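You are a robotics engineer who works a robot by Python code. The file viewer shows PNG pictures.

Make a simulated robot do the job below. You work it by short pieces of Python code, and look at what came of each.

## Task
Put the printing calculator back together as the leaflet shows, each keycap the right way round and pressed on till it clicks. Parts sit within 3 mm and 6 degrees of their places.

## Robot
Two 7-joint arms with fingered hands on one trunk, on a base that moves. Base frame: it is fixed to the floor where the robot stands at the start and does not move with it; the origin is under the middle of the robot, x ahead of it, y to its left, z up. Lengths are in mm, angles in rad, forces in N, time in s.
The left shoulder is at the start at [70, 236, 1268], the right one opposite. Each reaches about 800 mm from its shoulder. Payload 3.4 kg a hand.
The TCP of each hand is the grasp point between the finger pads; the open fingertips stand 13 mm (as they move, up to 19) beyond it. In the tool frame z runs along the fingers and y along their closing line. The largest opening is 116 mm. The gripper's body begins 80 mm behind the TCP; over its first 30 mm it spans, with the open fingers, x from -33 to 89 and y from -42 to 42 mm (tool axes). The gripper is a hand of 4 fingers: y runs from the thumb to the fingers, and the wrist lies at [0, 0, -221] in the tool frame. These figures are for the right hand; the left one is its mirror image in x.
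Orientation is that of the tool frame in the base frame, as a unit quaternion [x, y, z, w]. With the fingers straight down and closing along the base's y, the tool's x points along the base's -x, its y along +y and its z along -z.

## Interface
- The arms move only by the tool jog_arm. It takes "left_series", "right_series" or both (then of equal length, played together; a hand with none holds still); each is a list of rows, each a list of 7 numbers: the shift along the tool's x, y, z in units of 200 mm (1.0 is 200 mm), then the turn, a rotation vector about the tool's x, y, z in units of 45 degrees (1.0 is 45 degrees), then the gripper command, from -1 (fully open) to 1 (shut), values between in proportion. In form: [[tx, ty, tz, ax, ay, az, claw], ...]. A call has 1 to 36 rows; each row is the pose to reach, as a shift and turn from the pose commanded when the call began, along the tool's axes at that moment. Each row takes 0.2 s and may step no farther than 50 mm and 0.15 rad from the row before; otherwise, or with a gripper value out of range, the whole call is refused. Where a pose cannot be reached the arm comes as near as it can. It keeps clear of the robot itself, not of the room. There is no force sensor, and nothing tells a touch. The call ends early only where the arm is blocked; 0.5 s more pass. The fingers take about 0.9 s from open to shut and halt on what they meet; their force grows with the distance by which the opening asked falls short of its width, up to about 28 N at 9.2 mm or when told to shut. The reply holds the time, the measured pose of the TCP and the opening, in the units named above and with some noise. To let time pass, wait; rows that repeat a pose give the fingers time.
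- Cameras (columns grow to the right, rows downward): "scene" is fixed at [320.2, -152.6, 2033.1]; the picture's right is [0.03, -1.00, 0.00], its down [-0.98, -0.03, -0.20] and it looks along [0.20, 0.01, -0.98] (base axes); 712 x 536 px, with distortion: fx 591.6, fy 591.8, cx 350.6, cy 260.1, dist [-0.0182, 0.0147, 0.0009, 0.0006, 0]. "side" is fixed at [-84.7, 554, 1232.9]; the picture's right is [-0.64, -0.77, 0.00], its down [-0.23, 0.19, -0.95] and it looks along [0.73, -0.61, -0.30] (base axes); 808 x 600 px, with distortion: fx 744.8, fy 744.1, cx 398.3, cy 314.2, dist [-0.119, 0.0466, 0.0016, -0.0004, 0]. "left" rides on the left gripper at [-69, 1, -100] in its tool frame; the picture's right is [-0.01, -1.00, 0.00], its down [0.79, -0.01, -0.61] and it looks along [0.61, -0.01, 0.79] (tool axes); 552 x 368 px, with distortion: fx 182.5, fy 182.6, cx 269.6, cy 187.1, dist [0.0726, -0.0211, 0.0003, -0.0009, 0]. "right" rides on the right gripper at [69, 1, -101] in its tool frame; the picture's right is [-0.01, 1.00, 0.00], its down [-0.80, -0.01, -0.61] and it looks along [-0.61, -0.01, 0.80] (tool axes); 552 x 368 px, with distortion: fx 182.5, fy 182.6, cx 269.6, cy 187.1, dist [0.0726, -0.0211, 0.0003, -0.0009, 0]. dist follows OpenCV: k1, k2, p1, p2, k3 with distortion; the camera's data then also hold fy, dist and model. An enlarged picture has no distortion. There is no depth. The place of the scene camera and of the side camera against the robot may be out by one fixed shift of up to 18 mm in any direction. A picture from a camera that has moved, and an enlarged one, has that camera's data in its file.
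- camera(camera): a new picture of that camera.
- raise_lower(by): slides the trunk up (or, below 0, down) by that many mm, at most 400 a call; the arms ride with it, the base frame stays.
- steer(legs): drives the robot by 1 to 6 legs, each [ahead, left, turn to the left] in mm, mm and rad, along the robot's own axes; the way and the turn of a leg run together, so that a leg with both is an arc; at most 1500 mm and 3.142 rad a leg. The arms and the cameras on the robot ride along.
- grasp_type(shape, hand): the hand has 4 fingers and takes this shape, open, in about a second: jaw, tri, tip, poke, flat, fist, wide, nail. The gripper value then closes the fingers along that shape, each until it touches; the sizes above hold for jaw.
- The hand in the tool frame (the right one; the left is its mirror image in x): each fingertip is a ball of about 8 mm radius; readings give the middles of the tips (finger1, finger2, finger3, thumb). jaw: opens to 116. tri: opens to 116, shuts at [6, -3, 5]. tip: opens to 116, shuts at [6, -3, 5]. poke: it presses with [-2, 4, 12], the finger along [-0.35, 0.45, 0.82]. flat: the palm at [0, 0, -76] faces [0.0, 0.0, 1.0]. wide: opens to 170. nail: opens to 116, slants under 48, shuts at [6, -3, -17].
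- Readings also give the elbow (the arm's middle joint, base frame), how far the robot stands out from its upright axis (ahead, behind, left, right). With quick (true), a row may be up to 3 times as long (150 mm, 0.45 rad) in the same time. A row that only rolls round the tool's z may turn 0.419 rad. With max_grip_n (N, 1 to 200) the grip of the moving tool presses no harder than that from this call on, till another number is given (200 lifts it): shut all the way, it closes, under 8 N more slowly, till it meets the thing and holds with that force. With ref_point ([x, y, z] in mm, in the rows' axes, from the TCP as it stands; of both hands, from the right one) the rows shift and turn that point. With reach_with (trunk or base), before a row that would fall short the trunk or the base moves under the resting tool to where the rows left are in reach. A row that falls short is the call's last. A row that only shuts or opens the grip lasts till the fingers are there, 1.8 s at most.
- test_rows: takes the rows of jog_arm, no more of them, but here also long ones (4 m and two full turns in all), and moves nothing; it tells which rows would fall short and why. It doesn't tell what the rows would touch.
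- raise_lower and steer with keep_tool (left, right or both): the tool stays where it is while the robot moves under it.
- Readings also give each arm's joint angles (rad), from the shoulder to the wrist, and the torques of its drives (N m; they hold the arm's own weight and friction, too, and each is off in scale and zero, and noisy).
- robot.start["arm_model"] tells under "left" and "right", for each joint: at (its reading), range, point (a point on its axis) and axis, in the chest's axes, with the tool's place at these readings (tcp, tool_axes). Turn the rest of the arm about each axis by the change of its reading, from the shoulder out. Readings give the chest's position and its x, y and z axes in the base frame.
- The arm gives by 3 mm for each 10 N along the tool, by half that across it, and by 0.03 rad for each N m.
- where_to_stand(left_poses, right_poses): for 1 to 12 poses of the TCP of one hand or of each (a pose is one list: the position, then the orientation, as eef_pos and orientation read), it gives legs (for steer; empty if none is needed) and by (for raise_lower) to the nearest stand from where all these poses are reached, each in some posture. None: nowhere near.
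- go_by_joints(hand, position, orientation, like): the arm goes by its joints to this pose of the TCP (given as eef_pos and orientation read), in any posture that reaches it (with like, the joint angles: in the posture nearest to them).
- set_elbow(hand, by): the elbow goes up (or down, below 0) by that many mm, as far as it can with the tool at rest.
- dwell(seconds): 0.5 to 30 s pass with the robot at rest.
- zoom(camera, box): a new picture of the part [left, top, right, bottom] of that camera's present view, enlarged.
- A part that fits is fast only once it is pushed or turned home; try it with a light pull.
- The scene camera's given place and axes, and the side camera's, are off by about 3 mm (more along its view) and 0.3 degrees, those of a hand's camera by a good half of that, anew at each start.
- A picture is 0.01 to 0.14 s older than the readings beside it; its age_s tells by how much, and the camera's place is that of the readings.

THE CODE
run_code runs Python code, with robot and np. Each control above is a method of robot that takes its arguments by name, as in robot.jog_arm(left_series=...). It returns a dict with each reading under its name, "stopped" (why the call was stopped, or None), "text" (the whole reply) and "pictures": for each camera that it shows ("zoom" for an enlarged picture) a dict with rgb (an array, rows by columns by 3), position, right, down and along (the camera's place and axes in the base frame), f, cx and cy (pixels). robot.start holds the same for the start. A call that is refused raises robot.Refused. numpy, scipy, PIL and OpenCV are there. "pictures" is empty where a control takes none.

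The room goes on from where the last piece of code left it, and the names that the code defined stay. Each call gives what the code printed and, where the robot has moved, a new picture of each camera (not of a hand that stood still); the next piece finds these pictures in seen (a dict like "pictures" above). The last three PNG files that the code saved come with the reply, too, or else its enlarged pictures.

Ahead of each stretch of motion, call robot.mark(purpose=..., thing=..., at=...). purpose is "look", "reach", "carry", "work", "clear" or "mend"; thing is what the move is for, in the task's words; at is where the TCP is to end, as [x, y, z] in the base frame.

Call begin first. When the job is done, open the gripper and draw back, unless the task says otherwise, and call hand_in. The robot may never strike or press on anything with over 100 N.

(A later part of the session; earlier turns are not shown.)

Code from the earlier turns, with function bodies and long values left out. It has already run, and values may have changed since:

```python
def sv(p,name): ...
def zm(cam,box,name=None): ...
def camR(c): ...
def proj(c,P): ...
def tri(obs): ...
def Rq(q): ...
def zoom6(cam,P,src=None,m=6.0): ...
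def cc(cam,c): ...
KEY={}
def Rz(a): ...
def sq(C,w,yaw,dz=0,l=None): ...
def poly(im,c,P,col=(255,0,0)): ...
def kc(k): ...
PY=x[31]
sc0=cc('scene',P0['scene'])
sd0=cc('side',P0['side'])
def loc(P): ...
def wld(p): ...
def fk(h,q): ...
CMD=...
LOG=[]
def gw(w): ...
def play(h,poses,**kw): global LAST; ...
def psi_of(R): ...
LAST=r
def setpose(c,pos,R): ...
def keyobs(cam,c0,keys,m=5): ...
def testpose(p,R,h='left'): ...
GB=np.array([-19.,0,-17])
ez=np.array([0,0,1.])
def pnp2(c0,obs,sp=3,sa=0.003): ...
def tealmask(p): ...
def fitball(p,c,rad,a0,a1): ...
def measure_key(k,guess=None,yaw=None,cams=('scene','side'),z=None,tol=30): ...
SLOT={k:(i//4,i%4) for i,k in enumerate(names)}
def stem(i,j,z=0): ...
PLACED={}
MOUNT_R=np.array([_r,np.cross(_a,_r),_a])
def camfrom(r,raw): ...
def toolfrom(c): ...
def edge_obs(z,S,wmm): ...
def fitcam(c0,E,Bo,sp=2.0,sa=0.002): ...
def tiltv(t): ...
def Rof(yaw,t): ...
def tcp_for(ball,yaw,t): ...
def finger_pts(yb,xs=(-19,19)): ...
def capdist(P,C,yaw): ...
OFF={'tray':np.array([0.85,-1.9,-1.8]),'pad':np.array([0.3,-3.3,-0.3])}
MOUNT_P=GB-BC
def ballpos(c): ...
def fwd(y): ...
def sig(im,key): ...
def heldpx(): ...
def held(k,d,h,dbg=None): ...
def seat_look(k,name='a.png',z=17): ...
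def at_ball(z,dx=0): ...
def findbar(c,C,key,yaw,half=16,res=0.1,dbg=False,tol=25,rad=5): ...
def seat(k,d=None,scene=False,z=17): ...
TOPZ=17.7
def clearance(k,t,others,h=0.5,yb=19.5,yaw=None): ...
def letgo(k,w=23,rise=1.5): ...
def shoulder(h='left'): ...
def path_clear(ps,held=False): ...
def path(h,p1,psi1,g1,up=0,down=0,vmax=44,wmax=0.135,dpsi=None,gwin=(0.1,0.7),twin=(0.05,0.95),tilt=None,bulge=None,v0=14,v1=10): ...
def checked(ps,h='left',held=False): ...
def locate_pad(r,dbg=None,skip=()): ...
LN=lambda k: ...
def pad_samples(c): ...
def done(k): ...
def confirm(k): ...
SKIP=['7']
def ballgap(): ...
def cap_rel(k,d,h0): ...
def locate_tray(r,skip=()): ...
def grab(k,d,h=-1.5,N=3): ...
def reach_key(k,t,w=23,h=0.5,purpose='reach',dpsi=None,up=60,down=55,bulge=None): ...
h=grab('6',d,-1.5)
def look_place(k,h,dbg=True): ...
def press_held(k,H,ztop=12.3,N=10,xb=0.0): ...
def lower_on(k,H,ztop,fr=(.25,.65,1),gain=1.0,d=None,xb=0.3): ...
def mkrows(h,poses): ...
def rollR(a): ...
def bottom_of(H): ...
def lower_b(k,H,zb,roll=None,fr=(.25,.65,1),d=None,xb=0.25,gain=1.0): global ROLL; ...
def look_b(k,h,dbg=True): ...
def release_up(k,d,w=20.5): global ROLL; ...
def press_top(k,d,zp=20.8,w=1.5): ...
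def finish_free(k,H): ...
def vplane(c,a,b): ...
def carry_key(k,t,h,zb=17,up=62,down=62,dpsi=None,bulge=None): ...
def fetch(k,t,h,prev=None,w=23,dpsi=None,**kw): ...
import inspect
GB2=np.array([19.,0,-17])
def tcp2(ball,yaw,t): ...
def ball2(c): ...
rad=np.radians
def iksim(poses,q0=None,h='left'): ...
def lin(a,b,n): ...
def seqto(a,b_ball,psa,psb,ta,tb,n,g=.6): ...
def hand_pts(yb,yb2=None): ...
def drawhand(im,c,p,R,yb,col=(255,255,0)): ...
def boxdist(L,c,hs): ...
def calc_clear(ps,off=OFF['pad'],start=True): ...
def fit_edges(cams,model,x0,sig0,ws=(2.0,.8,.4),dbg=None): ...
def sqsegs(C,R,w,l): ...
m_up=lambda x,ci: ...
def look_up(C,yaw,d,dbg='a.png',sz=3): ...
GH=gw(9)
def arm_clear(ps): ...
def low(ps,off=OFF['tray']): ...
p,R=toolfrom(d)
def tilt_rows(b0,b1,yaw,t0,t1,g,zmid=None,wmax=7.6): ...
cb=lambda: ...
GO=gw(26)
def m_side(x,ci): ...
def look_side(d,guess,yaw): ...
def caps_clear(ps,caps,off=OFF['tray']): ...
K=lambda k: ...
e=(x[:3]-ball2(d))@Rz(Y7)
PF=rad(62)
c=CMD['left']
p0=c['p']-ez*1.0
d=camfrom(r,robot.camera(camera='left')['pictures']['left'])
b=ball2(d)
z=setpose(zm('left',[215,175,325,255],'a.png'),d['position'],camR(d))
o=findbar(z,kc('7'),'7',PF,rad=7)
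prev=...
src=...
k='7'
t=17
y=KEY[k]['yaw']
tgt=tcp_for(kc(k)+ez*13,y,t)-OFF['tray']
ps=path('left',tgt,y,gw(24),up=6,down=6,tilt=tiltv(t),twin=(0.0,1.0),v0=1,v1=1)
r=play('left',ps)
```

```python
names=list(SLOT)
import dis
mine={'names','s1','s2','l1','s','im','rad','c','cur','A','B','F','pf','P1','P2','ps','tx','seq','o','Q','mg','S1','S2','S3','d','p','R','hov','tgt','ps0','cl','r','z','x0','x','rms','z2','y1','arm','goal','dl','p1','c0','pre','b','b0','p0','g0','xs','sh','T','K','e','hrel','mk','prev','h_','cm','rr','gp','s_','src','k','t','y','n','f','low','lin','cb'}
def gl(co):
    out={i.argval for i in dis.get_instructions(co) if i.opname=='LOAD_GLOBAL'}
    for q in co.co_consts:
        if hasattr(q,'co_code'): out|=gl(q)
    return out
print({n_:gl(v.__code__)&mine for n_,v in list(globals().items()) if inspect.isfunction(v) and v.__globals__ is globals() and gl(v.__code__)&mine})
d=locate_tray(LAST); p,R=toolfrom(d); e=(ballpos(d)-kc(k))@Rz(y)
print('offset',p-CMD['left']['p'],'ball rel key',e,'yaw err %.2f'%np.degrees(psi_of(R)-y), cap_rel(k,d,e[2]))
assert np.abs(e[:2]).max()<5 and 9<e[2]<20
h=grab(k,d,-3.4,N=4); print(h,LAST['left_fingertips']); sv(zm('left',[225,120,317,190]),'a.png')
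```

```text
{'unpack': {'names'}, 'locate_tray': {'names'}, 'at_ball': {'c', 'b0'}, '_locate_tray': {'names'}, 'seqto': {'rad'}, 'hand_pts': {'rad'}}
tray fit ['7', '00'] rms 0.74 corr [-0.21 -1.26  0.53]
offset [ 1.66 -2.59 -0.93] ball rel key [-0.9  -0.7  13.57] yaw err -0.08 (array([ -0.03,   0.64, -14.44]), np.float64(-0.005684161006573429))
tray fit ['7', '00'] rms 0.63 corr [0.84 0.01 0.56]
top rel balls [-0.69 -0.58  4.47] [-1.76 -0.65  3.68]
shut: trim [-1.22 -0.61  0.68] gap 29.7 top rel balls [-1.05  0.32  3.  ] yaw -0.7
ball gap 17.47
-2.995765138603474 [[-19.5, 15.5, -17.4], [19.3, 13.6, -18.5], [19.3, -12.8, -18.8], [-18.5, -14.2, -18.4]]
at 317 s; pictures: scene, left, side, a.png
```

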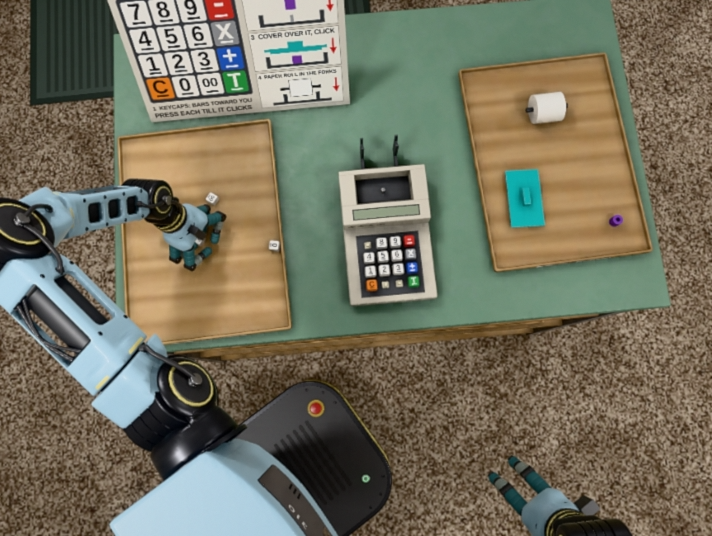

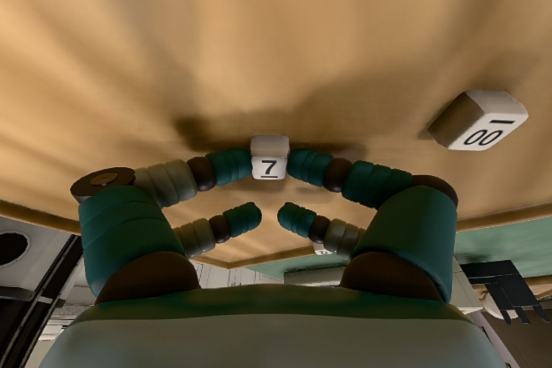

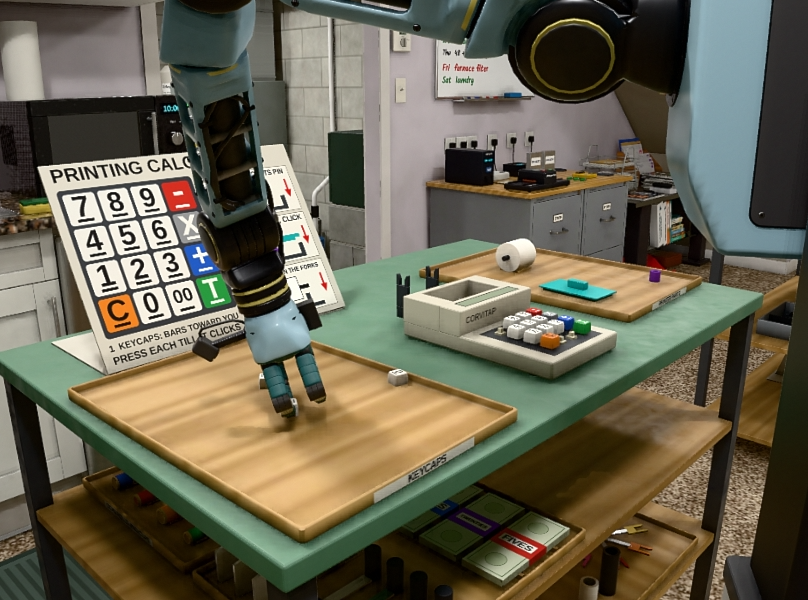

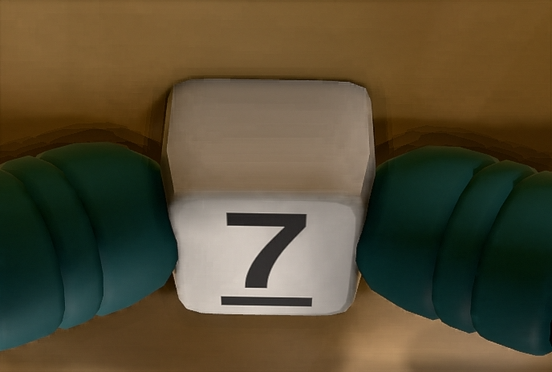

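```python
c=CMD['left']; i,j=SLOT[k]
robot.mark(purpose='carry',thing='keycap 7',at=[float(a) for a in tcp_for(stem(i,j,20+h),PY,t)])
r=play('left',[(c['p']+ez*z_,c['R'],GH) for z_ in(3,9)])
d=camfrom(r,robot.camera(camera='left')['pictures']['left']); q=cap_rel(k,d,h); print(q,r['left_fingertips']); ballgap(); sv(zm('left',[225,120,317,190]),'a.png')
```

```text
(array([-1.16,  0.33,  2.89]), np.float64(-0.012781262211498001)) [[-19.5, 15.5, -17.4], [19.9, 12.1, -20.0], [19.3, -12.8, -18.8], [-18.5, -14.2, -18.4]]
ball gap 17.38
at 317 s; pictures: scene, left, side, a.png
```

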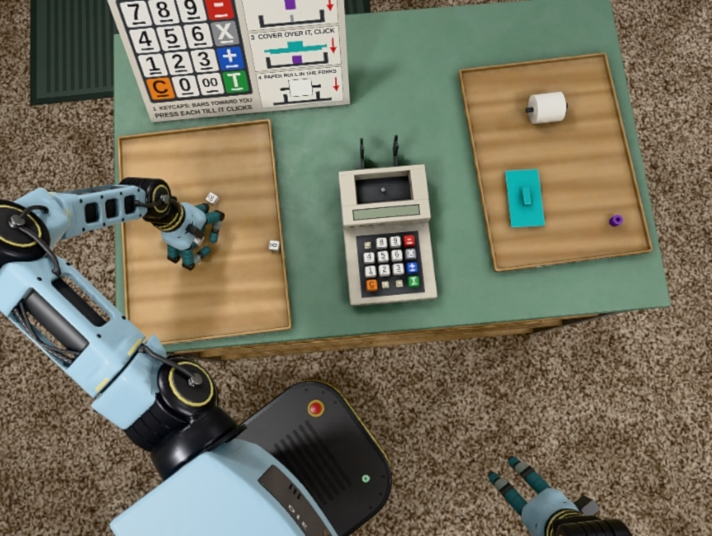

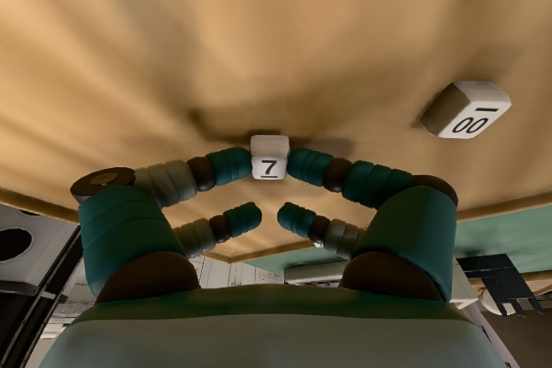

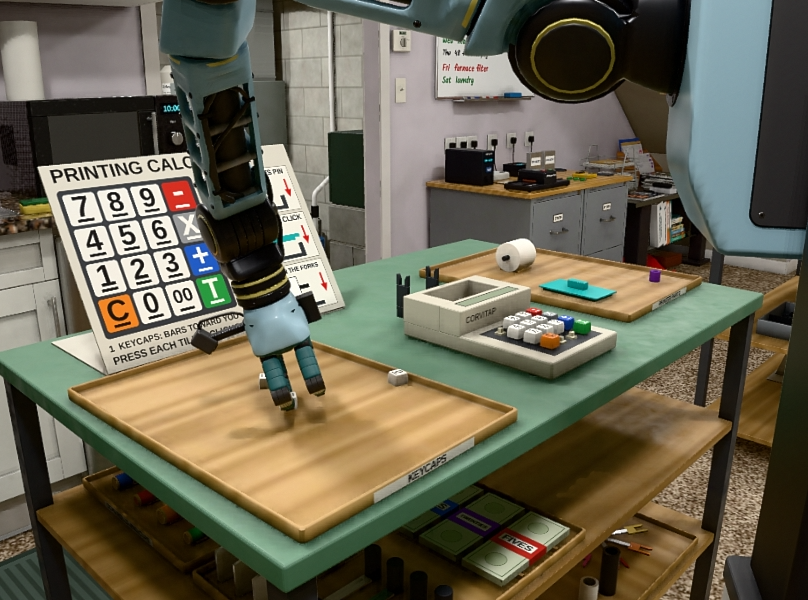

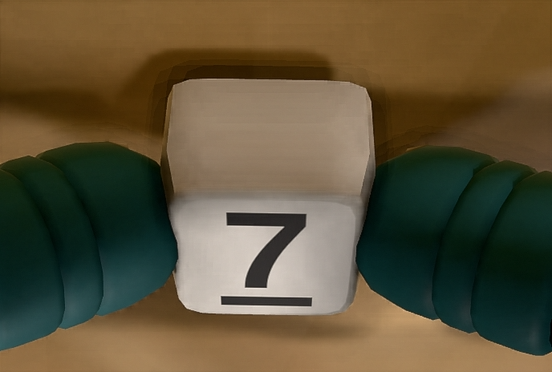

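```python
r=carry_key(k,t,h-0.6,up=54,down=50)
d,H=look_place(k,h,True); print(r['left_fingertips'])
```

```text
7 t 320.9 w 9.9 q [0.695, 1.019, -0.887, 1.602, -1.695, 1.517, -0.122] elbow [546.5, 117.4, 1158.5]
ball gap 8.50
pad fit: edges 58 bars ['-', '9', '4'] rms 0.44 corr [-0.15  0.12 -0.27] [0.04 0.07 0.05] sd [0.17 0.15 0.1 ]
no bar
[[-18.6, 11.1, -18.8], [19.1, 10.6, -18.8], [17.9, -10.5, -19.0], [-19.7, -12.1, -18.3]]
at 321 s; pictures: scene, left, side, b.png
```

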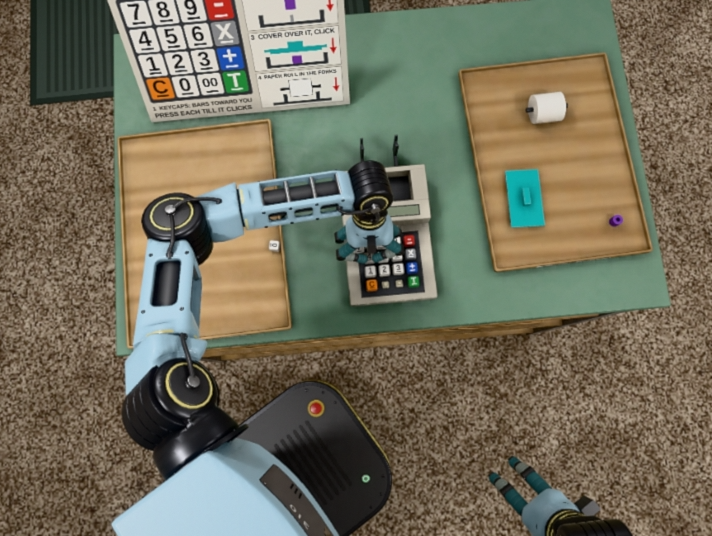

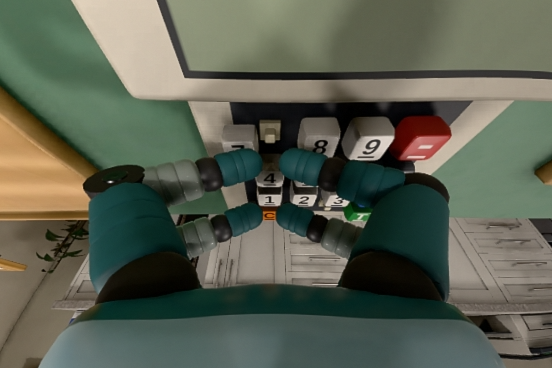

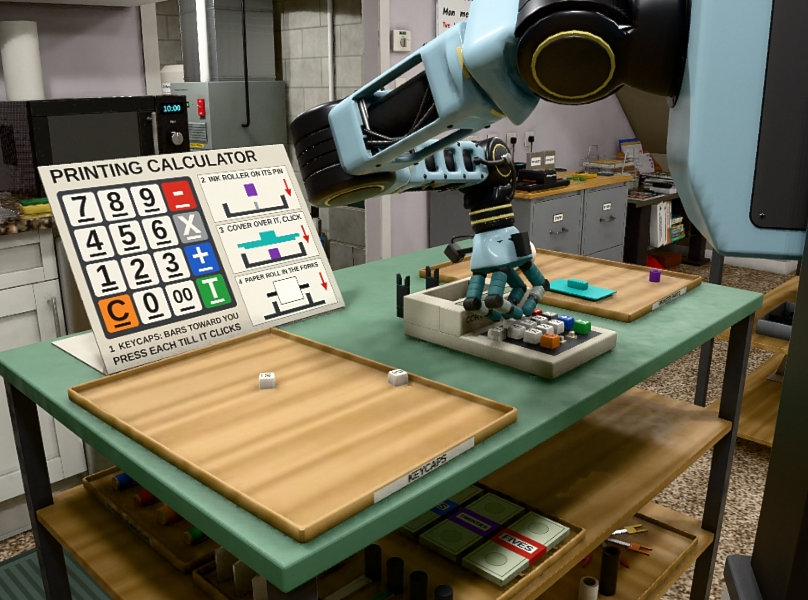

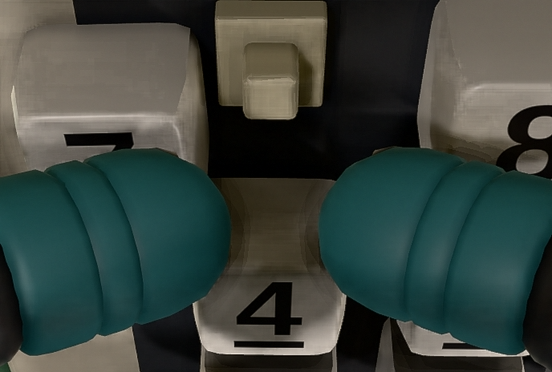

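```python
G7=wld([42,62,14])
s=cc('side',zoom6('side',G7,sd0,10)); sv(s,'a.png'); o=findbar(s,G7,'7',PY,rad=10); print('side',None if o is None else (loc(o[0]),np.degrees(o[1]-PY),o[2:]))
sc=cc('scene',zoom6('scene',G7,sc0,10)); sv(sc,'b.png')
z=setpose(zm('left',[200,100,310,175]),d['position'],camR(d)); im=z['rgb'].copy(); poly(im,z,sq(G7,17,PY)); poly(im,z,sq(G7,20,PY,-14.5),(0,0,255)); sv(im,'c.png')
print(loc(ballpos(d)),loc(stem(0,0)))
for h_,cm,rr in LOG[-3:]: print(rr['text'])
```

```text
side (array([28.06, 57.41, 14.  ]), np.float64(2.458786665768508), (np.float64(8.910338709576951), np.float64(1.349997458170626)))
[41.01 40.4  28.93] [40.61 40.6   0.  ]
time_s: 316.5
left_eef_pos: [591.1, 141.2, 866.2]
left_orientation: [-0.513, 0.845, -0.075, -0.127]
left_width: 14.9
left_shape: nail
left_fingertips: [[-19.5, 15.5, -17.4], [19.3, 13.6, -18.5], [19.3, -12.8, -18.8], [-18.5, -14.2, -18.4]]
left_joint angles: [0.572, 1.974, -1.632, 1.84, -0.785, 0.555, -0.333]
left_joint torques: [0.81, 6.06, 5.14, -0.56, 0.15, 0.21, -0.04]
left_elbow: [477.5, 271.5, 1336.4]
right_eef_pos: [158.2, -416.3, 1127.3]
right_orientation: [0.44, 0.898, -0.001, 0.0]
right_width: 116.1
right_shape: jaw
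right_fingertips: [[18.9, 66.3, 5.5], [-18.6, 66.4, 4.7], [-19.0, -66.9, 4.7], [19.0, -66.2, 4.8]]
right_joint angles: [-0.571, 2.36, 0.766, 2.194, -1.016, 1.232, 2.608]
right_joint torques: [8.06, 2.01, 4.32, -2.89, 0.04, 0.03, -0.02]
right_elbow: [-138.8, -425.6, 1434.6]
left joints allow a turn about the tool's z of: [2.793, -4.712]
trunk travel left (down, up): [-776.0, 164.0]
robot x, y, heading: [69.3, -14.9, -0.911]
stands out: [420.0, 263.0, 628.0, 487.0]
chest position: [69.4, -16.7, 1271.4]
chest axes: [[0.6136, -0.7896, -0.0013], [0.7896, 0.6136, -0.001], [0.0016, -0.0004, 1.0]]
time_s: 317.4
left_eef_pos: [591.6, 143.0, 874.9]
left_orientation: [-0.513, 0.845, -0.075, -0.127]
left_width: 14.9
left_shape: nail
left_fingertips: [[-19.5, 15.5, -17.4], [19.9, 12.1, -20.0], [19.3, -12.8, -18.8], [-18.5, -14.2, -18.4]]
left_joint angles: [0.569, 2.002, -1.618, 1.861, -0.787, 0.567, -0.328]
left_joint torques: [0.8, 5.98, 5.31, -0.33, 0.17, 0.28, -0.05]
left_elbow: [471.6, 273.1, 1346.0]
right_eef_pos: [158.1, -416.2, 1127.3]
right_orientation: [0.44, 0.898, -0.001, 0.0]
right_width: 116.1
right_shape: jaw
right_fingertips: [[18.9, 66.3, 5.5], [-18.6, 66.4, 4.7], [-19.0, -66.9, 4.7], [19.0, -66.2, 4.8]]
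right_joint angles: [-0.571, 2.36, 0.766, 2.194, -1.016, 1.232, 2.608]
right_joint torques: [7.72, 2.87, 4.45, -2.82, 0.02, 0.0, -0.01]
right_elbow: [-138.8, -425.6, 1434.6]
left joints allow a turn about the tool's z of: [2.967, -4.712]
trunk travel left (down, up): [-776.0, 164.0]
robot x, y, heading: [69.3, -14.9, -0.911]
stands out: [420.0, 263.0, 628.0, 488.0]
chest position: [69.3, -16.6, 1271.4]
chest axes: [[0.6136, -0.7896, -0.0012], [0.7896, 0.6136, -0.0009], [0.0015, -0.0004, 1.0]]
time_s: 320.9
left_eef_pos: [570.2, -178.6, 904.8]
left_orientation: [-0.054, 0.988, -0.005, -0.148]
left_width: 9.9
left_shape: nail
left_fingertips: [[-18.6, 11.1, -18.8], [19.1, 10.6, -18.8], [17.9, -10.5, -19.0], [-19.7, -12.1, -18.3]]
left_joint angles: [0.695, 1.019, -0.887, 1.602, -1.695, 1.517, -0.122]
left_joint torques: [9.64, 2.77, 8.09, 3.53, 0.19, 0.14, 0.03]
left_elbow: [546.5, 117.4, 1158.5]
right_eef_pos: [157.7, -416.8, 1127.2]
right_orientation: [0.44, 0.898, 0.0, 0.0]
right_width: 116.1
right_shape: jaw
right_fingertips: [[18.9, 66.3, 5.5], [-18.6, 66.4, 4.7], [-19.0, -66.9, 4.7], [19.0, -66.2, 4.8]]
right_joint angles: [-0.565, 2.358, 0.768, 2.197, -1.014, 1.234, 2.609]
right_joint torques: [7.43, 2.81, 4.28, -3.03, 0.03, 0.0, -0.06]
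right_elbow: [-137.0, -426.0, 1433.4]
left joints allow a turn about the tool's z of: [2.793, -3.142]
trunk travel left (down, up): [-776.0, 164.0]
robot x, y, heading: [69.3, -14.9, -0.913]
stands out: [525.0, 263.0, 530.0, 489.0]
chest position: [69.5, -16.4, 1270.5]
chest axes: [[0.6136, -0.7896, -0.0024], [0.7896, 0.6136, -0.0004], [0.0018, -0.0016, 1.0]]
at 321 s; pictures: a.png, b.png, c.png
```

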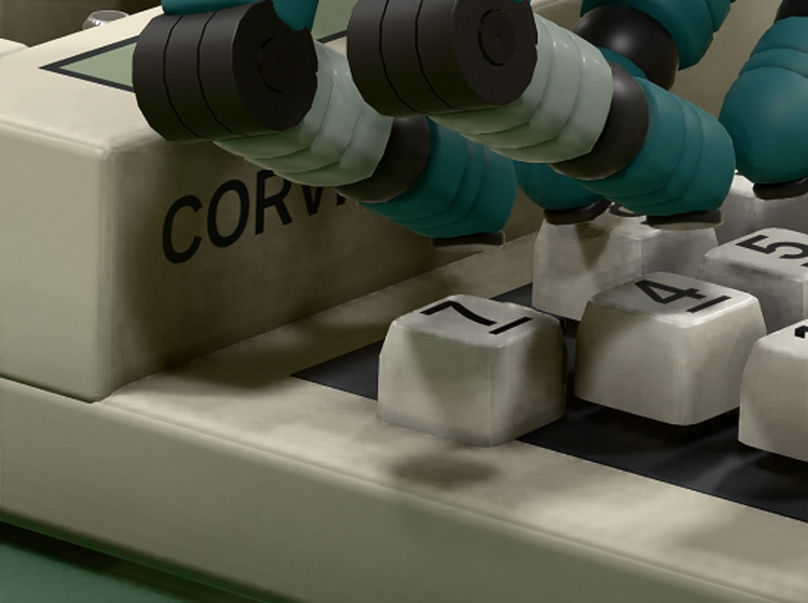

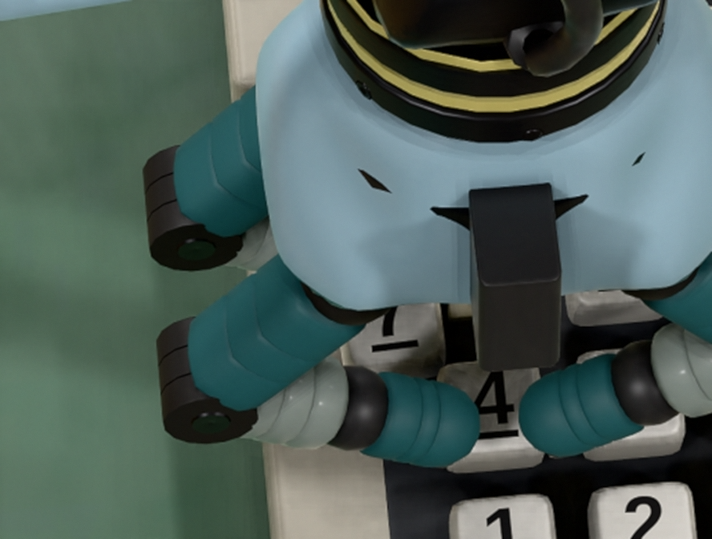

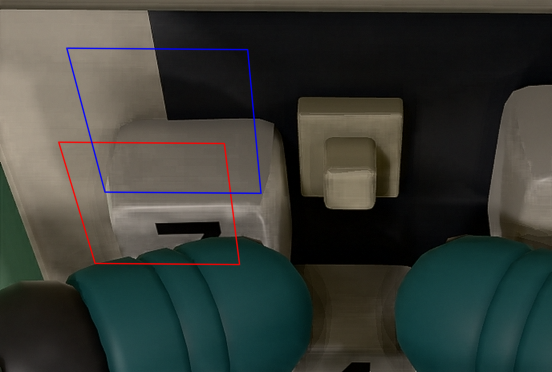

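```python
for n_ in range(1,len(LOG)):
    h_,cm,rr=LOG[n_]; _,cp,rp=LOG[n_-1]
    if h_=='left' and cm['g']>=GH-1e-6 and cp['g']>=GH-1e-6 and np.linalg.norm(cm['p']-cp['p'])>80:
        qa=np.array(rp['left_joint angles']); qb=np.array(rr['left_joint angles']); Td=rr['time_s']-rp['time_s']
        def bp(s_):
            a_,R_,_,_=fk('left',qa+(qb-qa)*s_); return a_+R_@GB,R_
        acc=np.mean([bp(s_)[1].T@(bp(s_+.02)[0]-2*bp(s_)[0]+bp(s_-.02)[0])/.0004 for s_ in np.linspace(.1,.9,5)],0)
        T=np.array(rr['left_fingertips']); L=loc(cm['p']+cm['R']@GB)
        print('t %.0f dur %.1f'%(rr['time_s'],Td),'to',L[:2].round(),'gap %.1f'%(T[0,1]-T[3,1]),'dq',(qb-qa).round(1),'drift(tool xyz)',(-acc/Td).round())
```

```text
t 21 dur 3.6 to [ 41. -40.] gap 12.3 dq [ 0.1 -1.5  0.3 -0.5  0.   0.3  2. ] drift(tool xyz) [-143.   95.   42.]
t 34 dur 7.2 to [ 41. -37.] gap 31.1 dq [ 0.1 -1.4  0.4 -0.5  0.2  0.3  1.8] drift(tool xyz) [-71.  47.  17.]
t 56 dur 4.1 to [39. 16.] gap 30.2 dq [ 0.1 -1.3  1.2 -0.7 -0.   1.2  0.8] drift(tool xyz) [-112.   57.  105.]
t 69 dur 4.0 to [39. 43.] gap 12.9 dq [ 0.2 -0.9  0.6 -0.1 -0.5  0.8  1.9] drift(tool xyz) [-39. -24.  81.]
t 81 dur 3.9 to [ 39. -11.] gap 31.0 dq [ 0.4 -1.   0.3 -0.2 -0.7  0.8  0.7] drift(tool xyz) [-19. -14.  86.]
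t 98 dur 4.6 to [ 11. -11.] gap 30.9 dq [ 0.3 -0.9  0.7  0.4 -1.1  0.6  1.5] drift(tool xyz) [-49. -48. 132.]
t 115 dur 5.2 to [11. 43.] gap 30.1 dq [-0.2 -1.2  1.2  0.  -1.3  1.2 -0.2] drift(tool xyz) [ 61. -71.  87.]
t 136 dur 7.0 to [ 11. -38.] gap 30.8 dq [ 0.6 -1.3  0.6 -0.2 -1.3  1.4 -2.1] drift(tool xyz) [-28.  -6. 116.]
t 151 dur 3.5 to [11. 16.] gap 30.4 dq [ 0.5 -1.1  0.4 -0.7  0.1  0.9  0.9] drift(tool xyz) [-74.  24.  77.]
t 166 dur 3.4 to [-16. -38.] gap 32.1 dq [ 0.7 -1.1  0.1 -0.8 -0.1  0.7  0.9] drift(tool xyz) [-87.  39.  64.]
t 180 dur 3.6 to [-16.  43.] gap 31.4 dq [ 0.2 -1.2  1.1 -0.5  0.2  1.3  0.7] drift(tool xyz) [-74.  -5. 131.]
t 194 dur 4.2 to [-16. -11.] gap 30.4 dq [ 0.4 -0.6 -0.3  0.7 -0.5  0.4  1.5] drift(tool xyz) [-31. -28.  98.]
t 210 dur 3.1 to [-16.  16.] gap 31.3 dq [ 0.4 -1.3  0.7 -0.5 -0.1  1.5 -0.6] drift(tool xyz) [-81. -34. 134.]
t 227 dur 4.3 to [-43. -38.] gap 29.7 dq [ 0.4 -1.3  0.5  0.1 -1.2  1.   1.3] drift(tool xyz) [ -7. -33. 154.]
t 244 dur 5.4 to [-42.  44.] gap 32.8 dq [-1.2  1.   1.3  1.2 -0.3 -0.5  1.4] drift(tool xyz) [-259.  -98.  -65.]
t 259 dur 5.1 to [-42. -11.] gap 13.0 dq [ 0.9 -0.9 -0.4  0.1 -0.5  0.7  1.8] drift(tool xyz) [ 9. 31. 79.]
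t 270 dur 4.1 to [180. 364.] gap 24.0 dq [-0.1  0.2 -0.3  0.  -0.7  0.4 -0.5] drift(tool xyz) [ 1.  6. 63.]
t 295 dur 4.1 to [ 99. 394.] gap 27.5 dq [-0.2 -0.4  0.   0.  -0.9  1.1  0.4] drift(tool xyz) [ 2. 30. 70.]
t 321 dur 3.5 to [39. 44.] gap 23.2 dq [ 0.1 -1.   0.7 -0.3 -0.9  1.   0.2] drift(tool xyz) [  2. -41.  75.]
at 321 s; pictures: none, as the robot has not moved
```

```python
for e_,uv in (((-4.58,-.11,3.84),(273.5,235)),((-4.35,-.13,3.28),(273.5,235)),((-4.21,.04,2.85),(273.5,227.5))):
    R_=Rof(0,-4); cam=setpose(dict(d),R_@MOUNT_P,MOUNT_R@R_.T); zz=setpose(zm('left',[215,175,325,255]),cam['position'],camR(cam))
    print(proj(zz,R_@GB2+np.array(e_)),uv, proj(zz,R_@GB2+np.array(e_)-ez))
```

```text
[[273.88 235.32]] (273.5, 235) [[273.88 230.01]]
[[274.04 231.12]] (273.5, 235) [[274.04 225.86]]
[[272.8 228.1]] (273.5, 227.5) [[272.81 222.87]]
at 321 s; pictures: 1668_zoom.png, 1669_zoom.png, 1670_zoom.png
```

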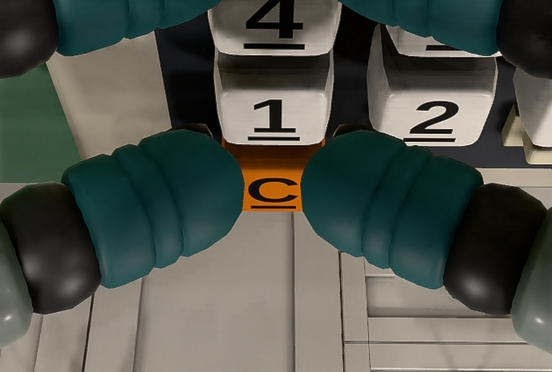

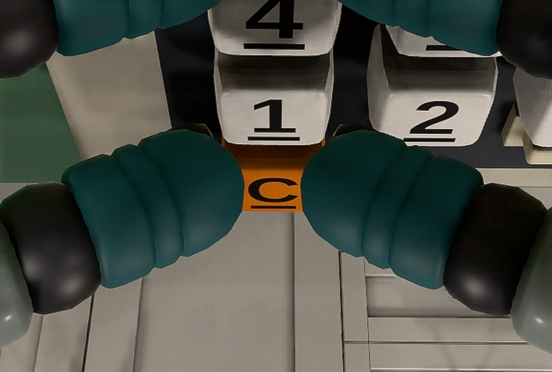

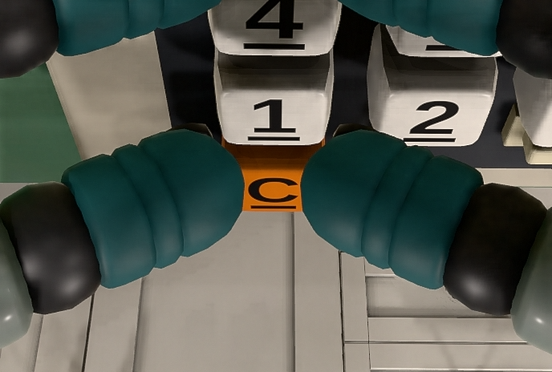

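```python
G7=wld([33.8,57.6,14.5]); s=cc('side',zoom6('side',G7,sd0,10)); o=findbar(s,G7,'7',PY); sc=cc('scene',zoom6('scene',G7,sc0,8)); o2=findbar(sc,G7,'7',PY)
print(loc(o[0]),None if o2 is None else loc(o2[0]))
if o2 is not None:
    P,e=tri([(s,proj(s,o[0])[0]),(sc,proj(sc,o2[0])[0])]); print(loc(P),e); KEY['7']=dict(bar=P,yaw=(o[1]+o2[1])/2)
else: KEY['7']=dict(bar=o[0],yaw=o[1])
print(loc(kc('7')),np.degrees(KEY['7']['yaw']-PY))
t=22; y7=PY+rad(1); c=CMD['left']; off=toolfrom(d)[0]-c['p']; L7=loc(kc('7')); bl=lambda z_:wld([32.2,L7[1],z_])
b0=ballpos(d); ps=[]
for f_,z_,w_ in((.25,29.5,16),(.7,29.5,23),(1,27.5,23),(1,24,23)):
    t_=17+5*f_; y_=PY+(y7-PY)*f_; bb=b0+(bl(z_)-b0)*[f_,f_,1]; ps.append((tcp_for(bb,y_,t_)-off,Rof(y_,t_),gw(w_)))
seated=[(stem(*SLOT[k_],TOPZ),PY) for k_ in PLACED]
print(caps_clear(ps,seated,off),caps_clear(ps,[K('7')],off),calc_clear(ps,off)[:,0])
fin=[(tcp_for(bl(12.7),y7,t)-off,Rof(y7,t),gw(w_)) for w_ in(23,23)]
print({k_:caps_clear(fin,[(stem(*SLOT[k_],TOPZ),PY)],off)[1] for k_ in('8','4','1','5','2')})
robot.mark(purpose='mend',thing='keycap 7 (slipped beside its stem)',at=[float(a) for a in tcp_for(bl(12.7),y7,t)])
r=play('left',ps); d=locate_pad(r); print(loc(ballpos(d)),cap_rel('7',d,9.5)); sv(zm('left',[200,100,340,195]),'a.png'); sv(zoom6('side',G7,sd0,10),'b.png')
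```

```text
[27.2  58.63 14.5 ] [27.54 57.98 14.5 ]
[27.65 58.02 14.28] [0.02, 0.02]
[33.45 58.25 14.28] 2.302153848741854
[4.1, 5.2, 4.1, 3.0] [4.6, 5.0, 6.3, 6.5] [21.  22.7 23.9 22. ]
{'8': -3.6, '4': 0.9, '1': 0.2, '5': 6.4, '2': 8.7}
pad fit: edges 78 bars ['-', '8', '9', '4', '1', '2'] rms 0.49 corr [-1.31  0.54  0.73] [0.14 0.18 0.03] sd [0.15 0.13 0.08]
[33.   58.57 24.72] (array([  0.38,  -0.22, -10.35]), np.float64(0.02312145633403309))
at 322 s; pictures: scene, left, side, a.png, b.png
```

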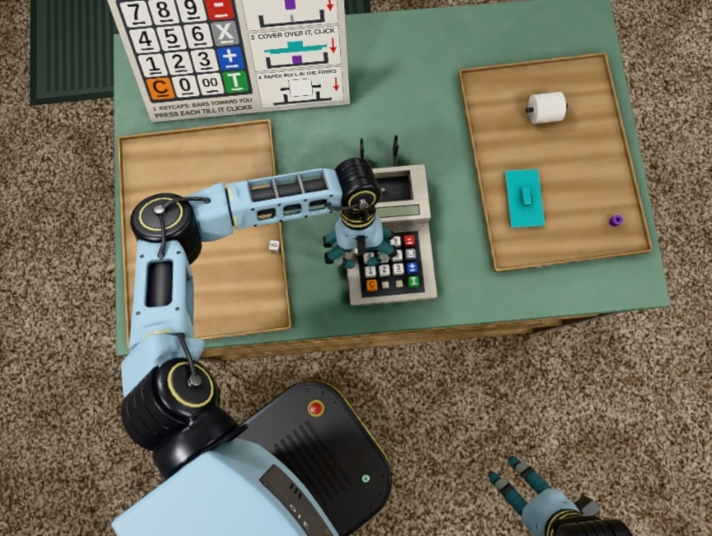

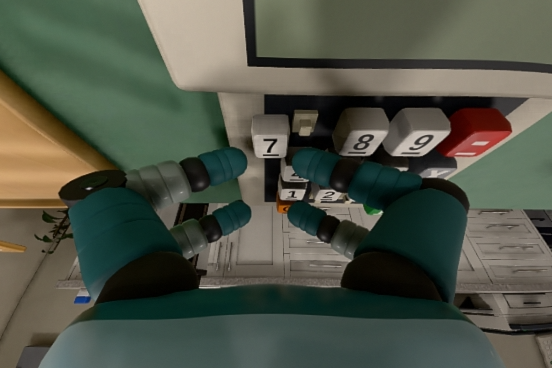

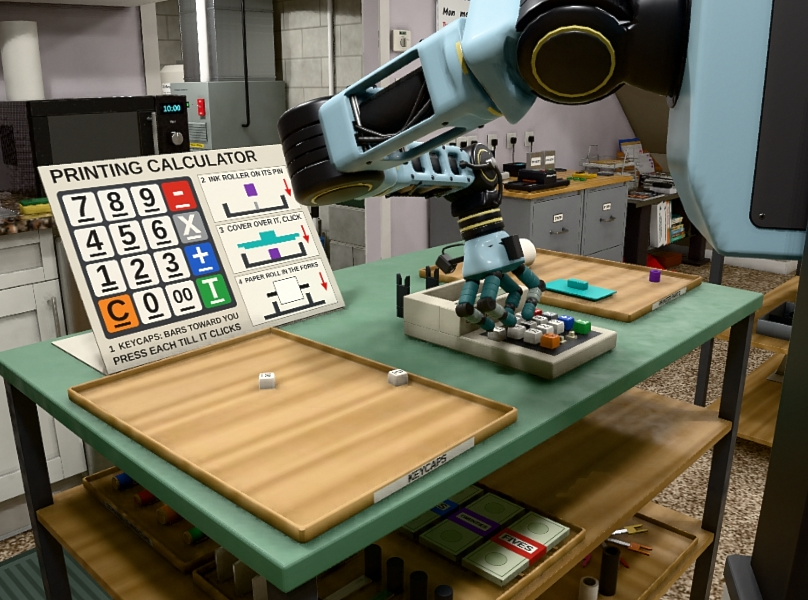

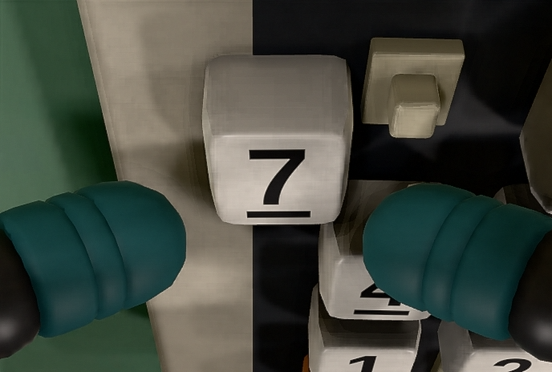

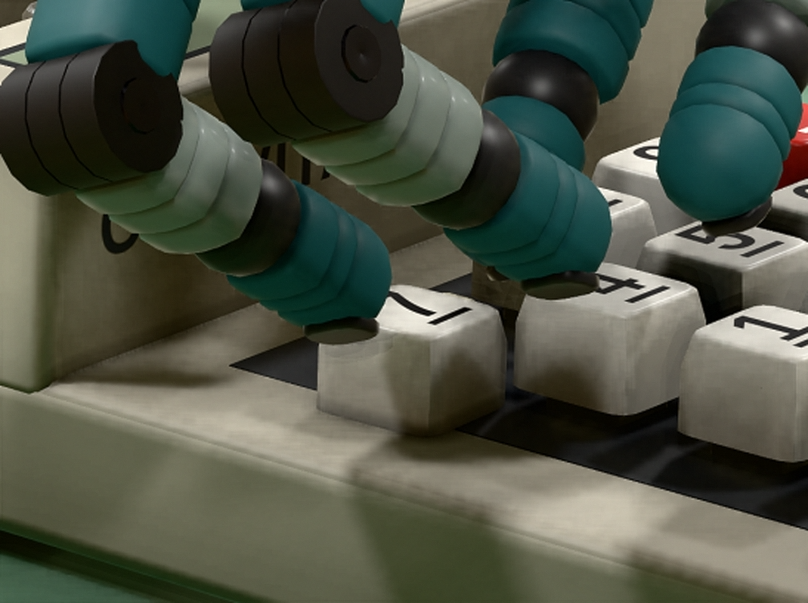

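```python
GH=1.0; c=CMD['left']; dl=wld([32.4,58.7,12.6])-ballpos(d)
r=play('left',[(c['p']+dl*[1,1,f_],c['R'],c['g']) for f_ in(.2,.6,.9,1)])
d=locate_pad(r); q=cap_rel('7',d,-1.6); print(loc(ballpos(d)),q,r['left_fingertips']); sv(zm('left',[225,120,317,190]),'c.png')
assert q is not None and 0.5<q[0][2]<3.5 and abs(q[0][1])<2
c=CMD['left']; r=play('left',[(c['p'],c['R'],1.0)],max_grip_n=2.5); print(r['left_fingertips'])
d=locate_pad(r); q=cap_rel('7',d,-1.6); print(loc(ballpos(d)),q); sv(zm('left',[225,120,317,190]),'a.png'); sv(zoom6('side',G7,sd0,10),'b.png')
```

```text
pad fit: edges 43 bars ['-', '9', '4'] rms 0.42 corr [-1.24  0.36 -0.83] [0.09 0.12 0.06] sd [0.17 0.17 0.1 ]
[31.16 58.51 13.31] (array([ 2.23, -0.19,  1.01]), np.float64(0.021787011965161668)) [[-19.2, 19.0, -17.2], [18.5, 19.3, -16.7], [18.7, -19.0, -16.4], [-19.5, -19.0, -17.0]]
[[-19.2, 17.6, -16.9], [19.2, 7.3, -17.4], [19.3, -7.1, -16.3], [-19.1, -16.8, -17.5]]
pad fit: edges 38 bars ['-', '9', '4'] rms 0.48 corr [-1.06  0.49 -0.91] [0.18 0.01 0.09] sd [0.18 0.18 0.11]
[31.13 58.45 13.24] (array([2.4 , 0.5 , 1.22]), np.float64(0.01813382277727721))
at 324 s; pictures: scene, left, side, c.png, a.png, b.png
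```

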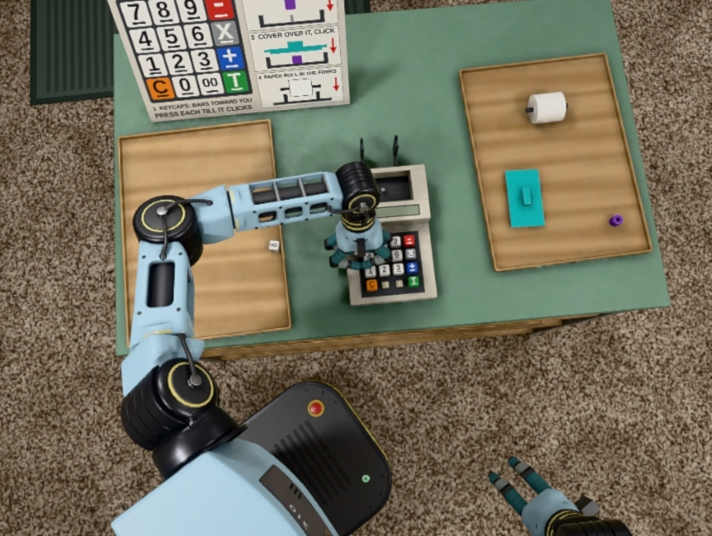

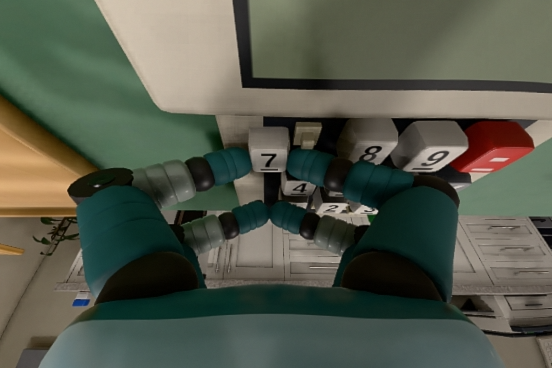

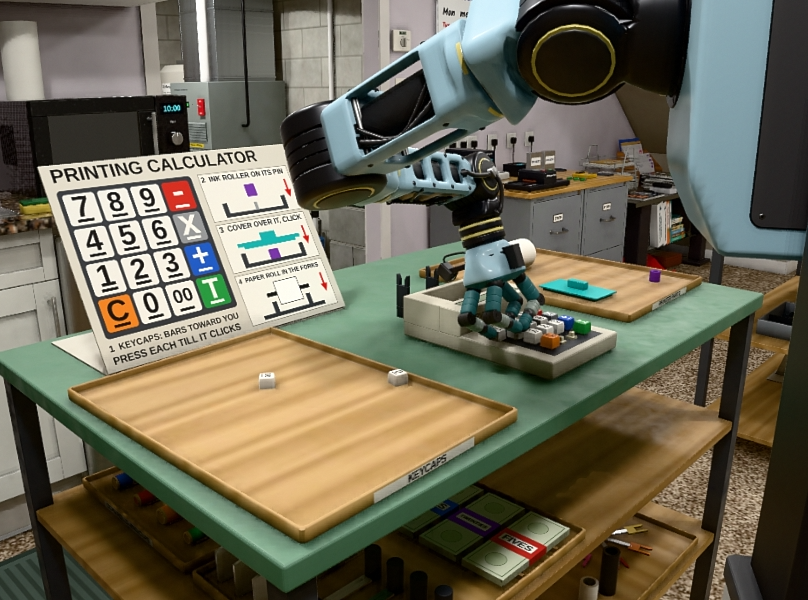

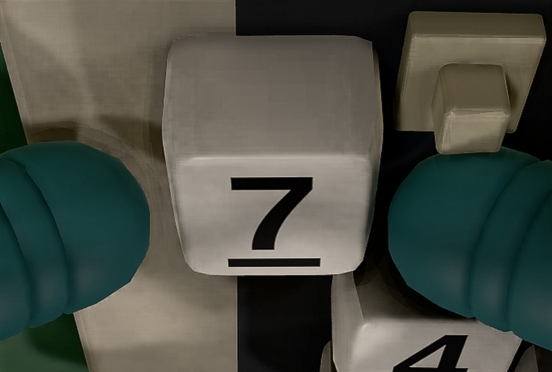

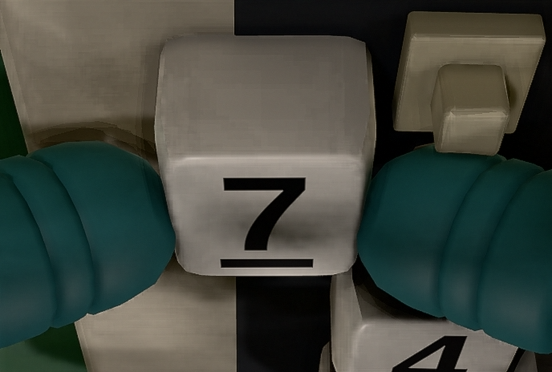

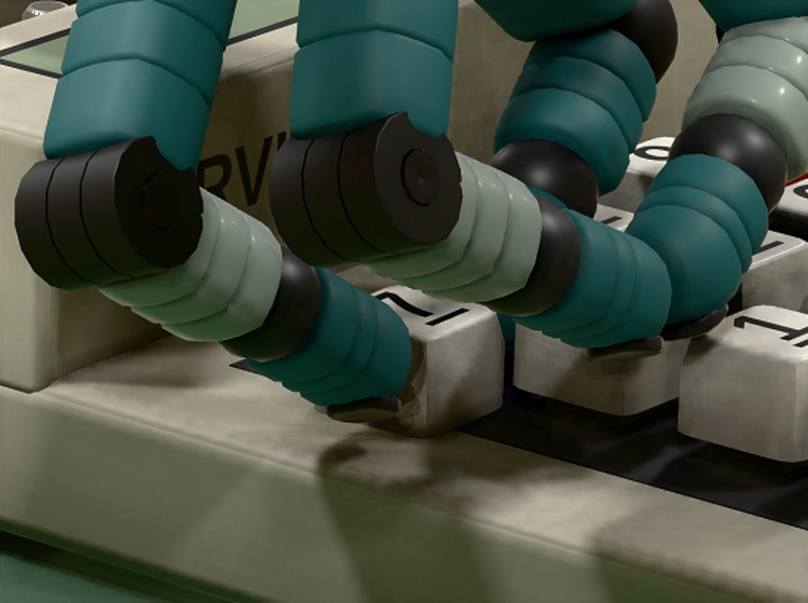

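```python
k='7'; c=CMD['left']; top=ballpos(d)+Rz(psi_of(toolfrom(d)[1]))@q[0]; yc=psi_of(toolfrom(d)[1])+q[1]; dl=(stem(0,0)-top)*[1,1,0]; arm=c['R']@GB
robot.mark(purpose='carry',thing='keycap 7',at=[float(a) for a in c['p']+dl+ez*7])
ps=[]
for f_,z_ in((0,3),(0,9),(.15,14),(.55,16),(.9,15.5),(1,14.5)):
    Q=Rz((PY-yc)*f_); ps.append((c['p']+dl*f_+ez*z_+arm-Q@arm,Q@c['R'],1.0))
r=play('left',ps); print(r['left_fingertips']); d,H=look_place(k,-1,True)
```

```text
[[-18.4, 16.4, -16.8], [18.7, 7.2, -18.2], [19.8, -7.2, -17.9], [-18.5, -15.3, -16.9]]
pad fit: edges 66 bars ['-', '9', '4', '1', '3', '2'] rms 0.42 corr [-0.78 -0.56  0.8 ] [ 0.03 -0.13 -0.02] sd [0.16 0.12 0.09]
offset [ 1.37 -3.48 -0.84] top rel balls [2.41 0.74 0.85] | cap top rel stem foot [-0.19 -0.37 26.94] yaw err 0.64  side-checked [-0.15  0.01 -0.12] [0.01, 0.01]
at 326 s; pictures: scene, left, side, b.png, a.png
```

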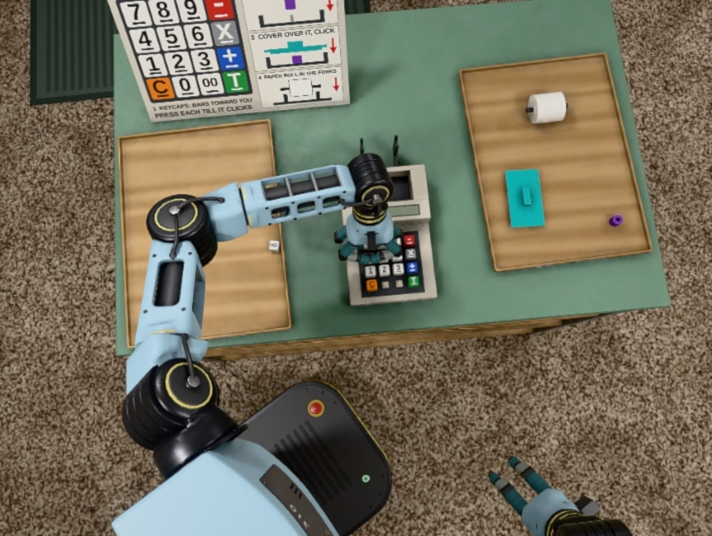

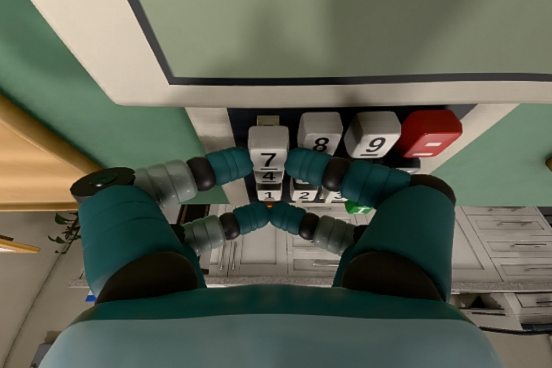

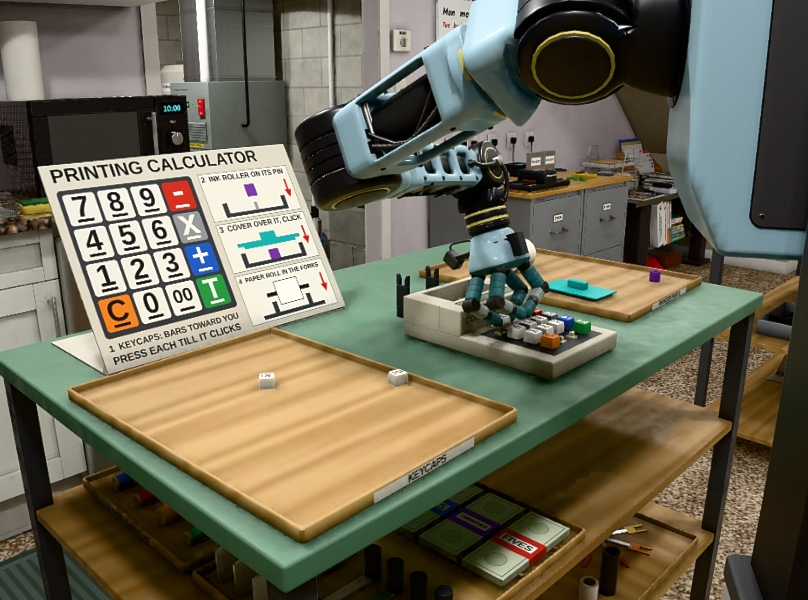

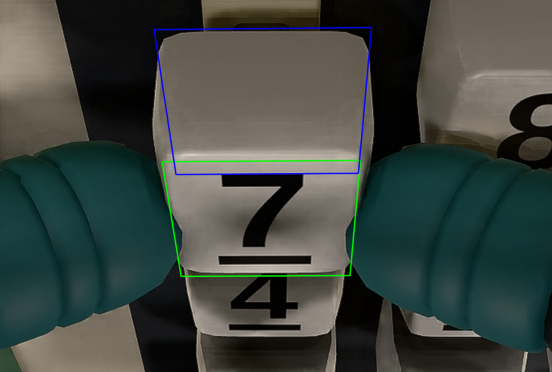

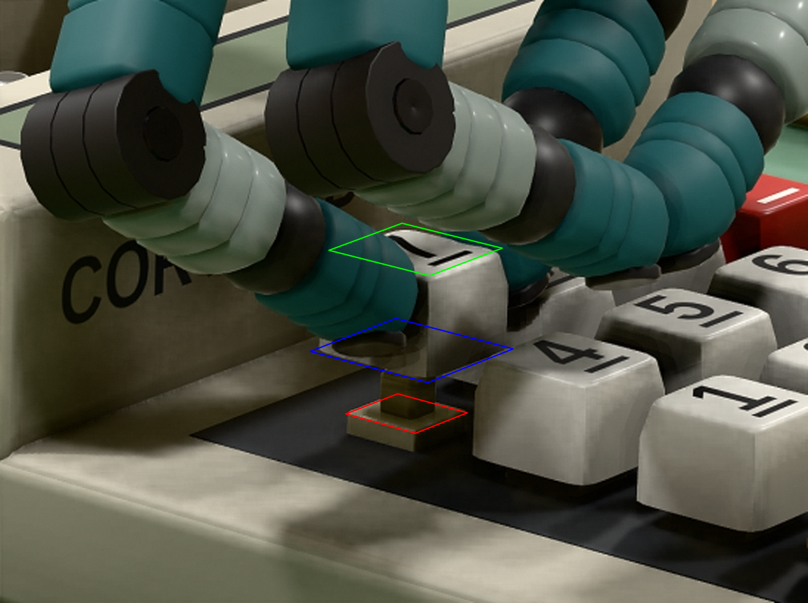

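```python
r=lower_b(k,H,10.3,roll=-3.5,fr=(.4,.8,1),xb=0.1); d,H=look_b(k,H[2],False)
e=loc(bottom_of(H))-loc(stem(0,0)); assert np.abs(e[:2]).max()<1.3
r=lower_b(k,H,7.0,fr=(.15,.6,1),xb=0.1); d,H=look_b(k,H[2]); print(r['left_fingertips'])
```

```text
pad fit: edges 63 bars ['-', '9', '4', '3'] rms 0.42 corr [-0.66  0.82  0.26] [0.12 0.03 0.02] sd [0.17 0.13 0.09]
offset [ 1.37 -3.07 -0.69] top rel balls [2.76 0.29 1.  ] | cap top rel stem foot [ 0.59  0.71 25.39] yaw err -4.49 
   underside rel stem foot [ 0.59 -0.18 10.72] ball z 24.4
pad fit: edges 49 bars ['-', '9', '4'] rms 0.41 corr [-1.37  0.57  0.34] [0.01 0.05 0.02] sd [0.18 0.15 0.09]
offset [ 1.59 -2.52  0.42] top rel balls [2.86 0.33 1.12] | cap top rel stem foot [ 0.46  1.17 22.9 ] yaw err -4.89 
   underside rel stem foot [0.46 0.27 8.23] ball z 21.8
[[-18.4, 16.4, -16.8], [18.7, 7.2, -18.2], [19.8, -7.2, -17.9], [-19.1, -15.2, -17.8]]
at 328 s; pictures: scene, left, side, b.png, a.png
```

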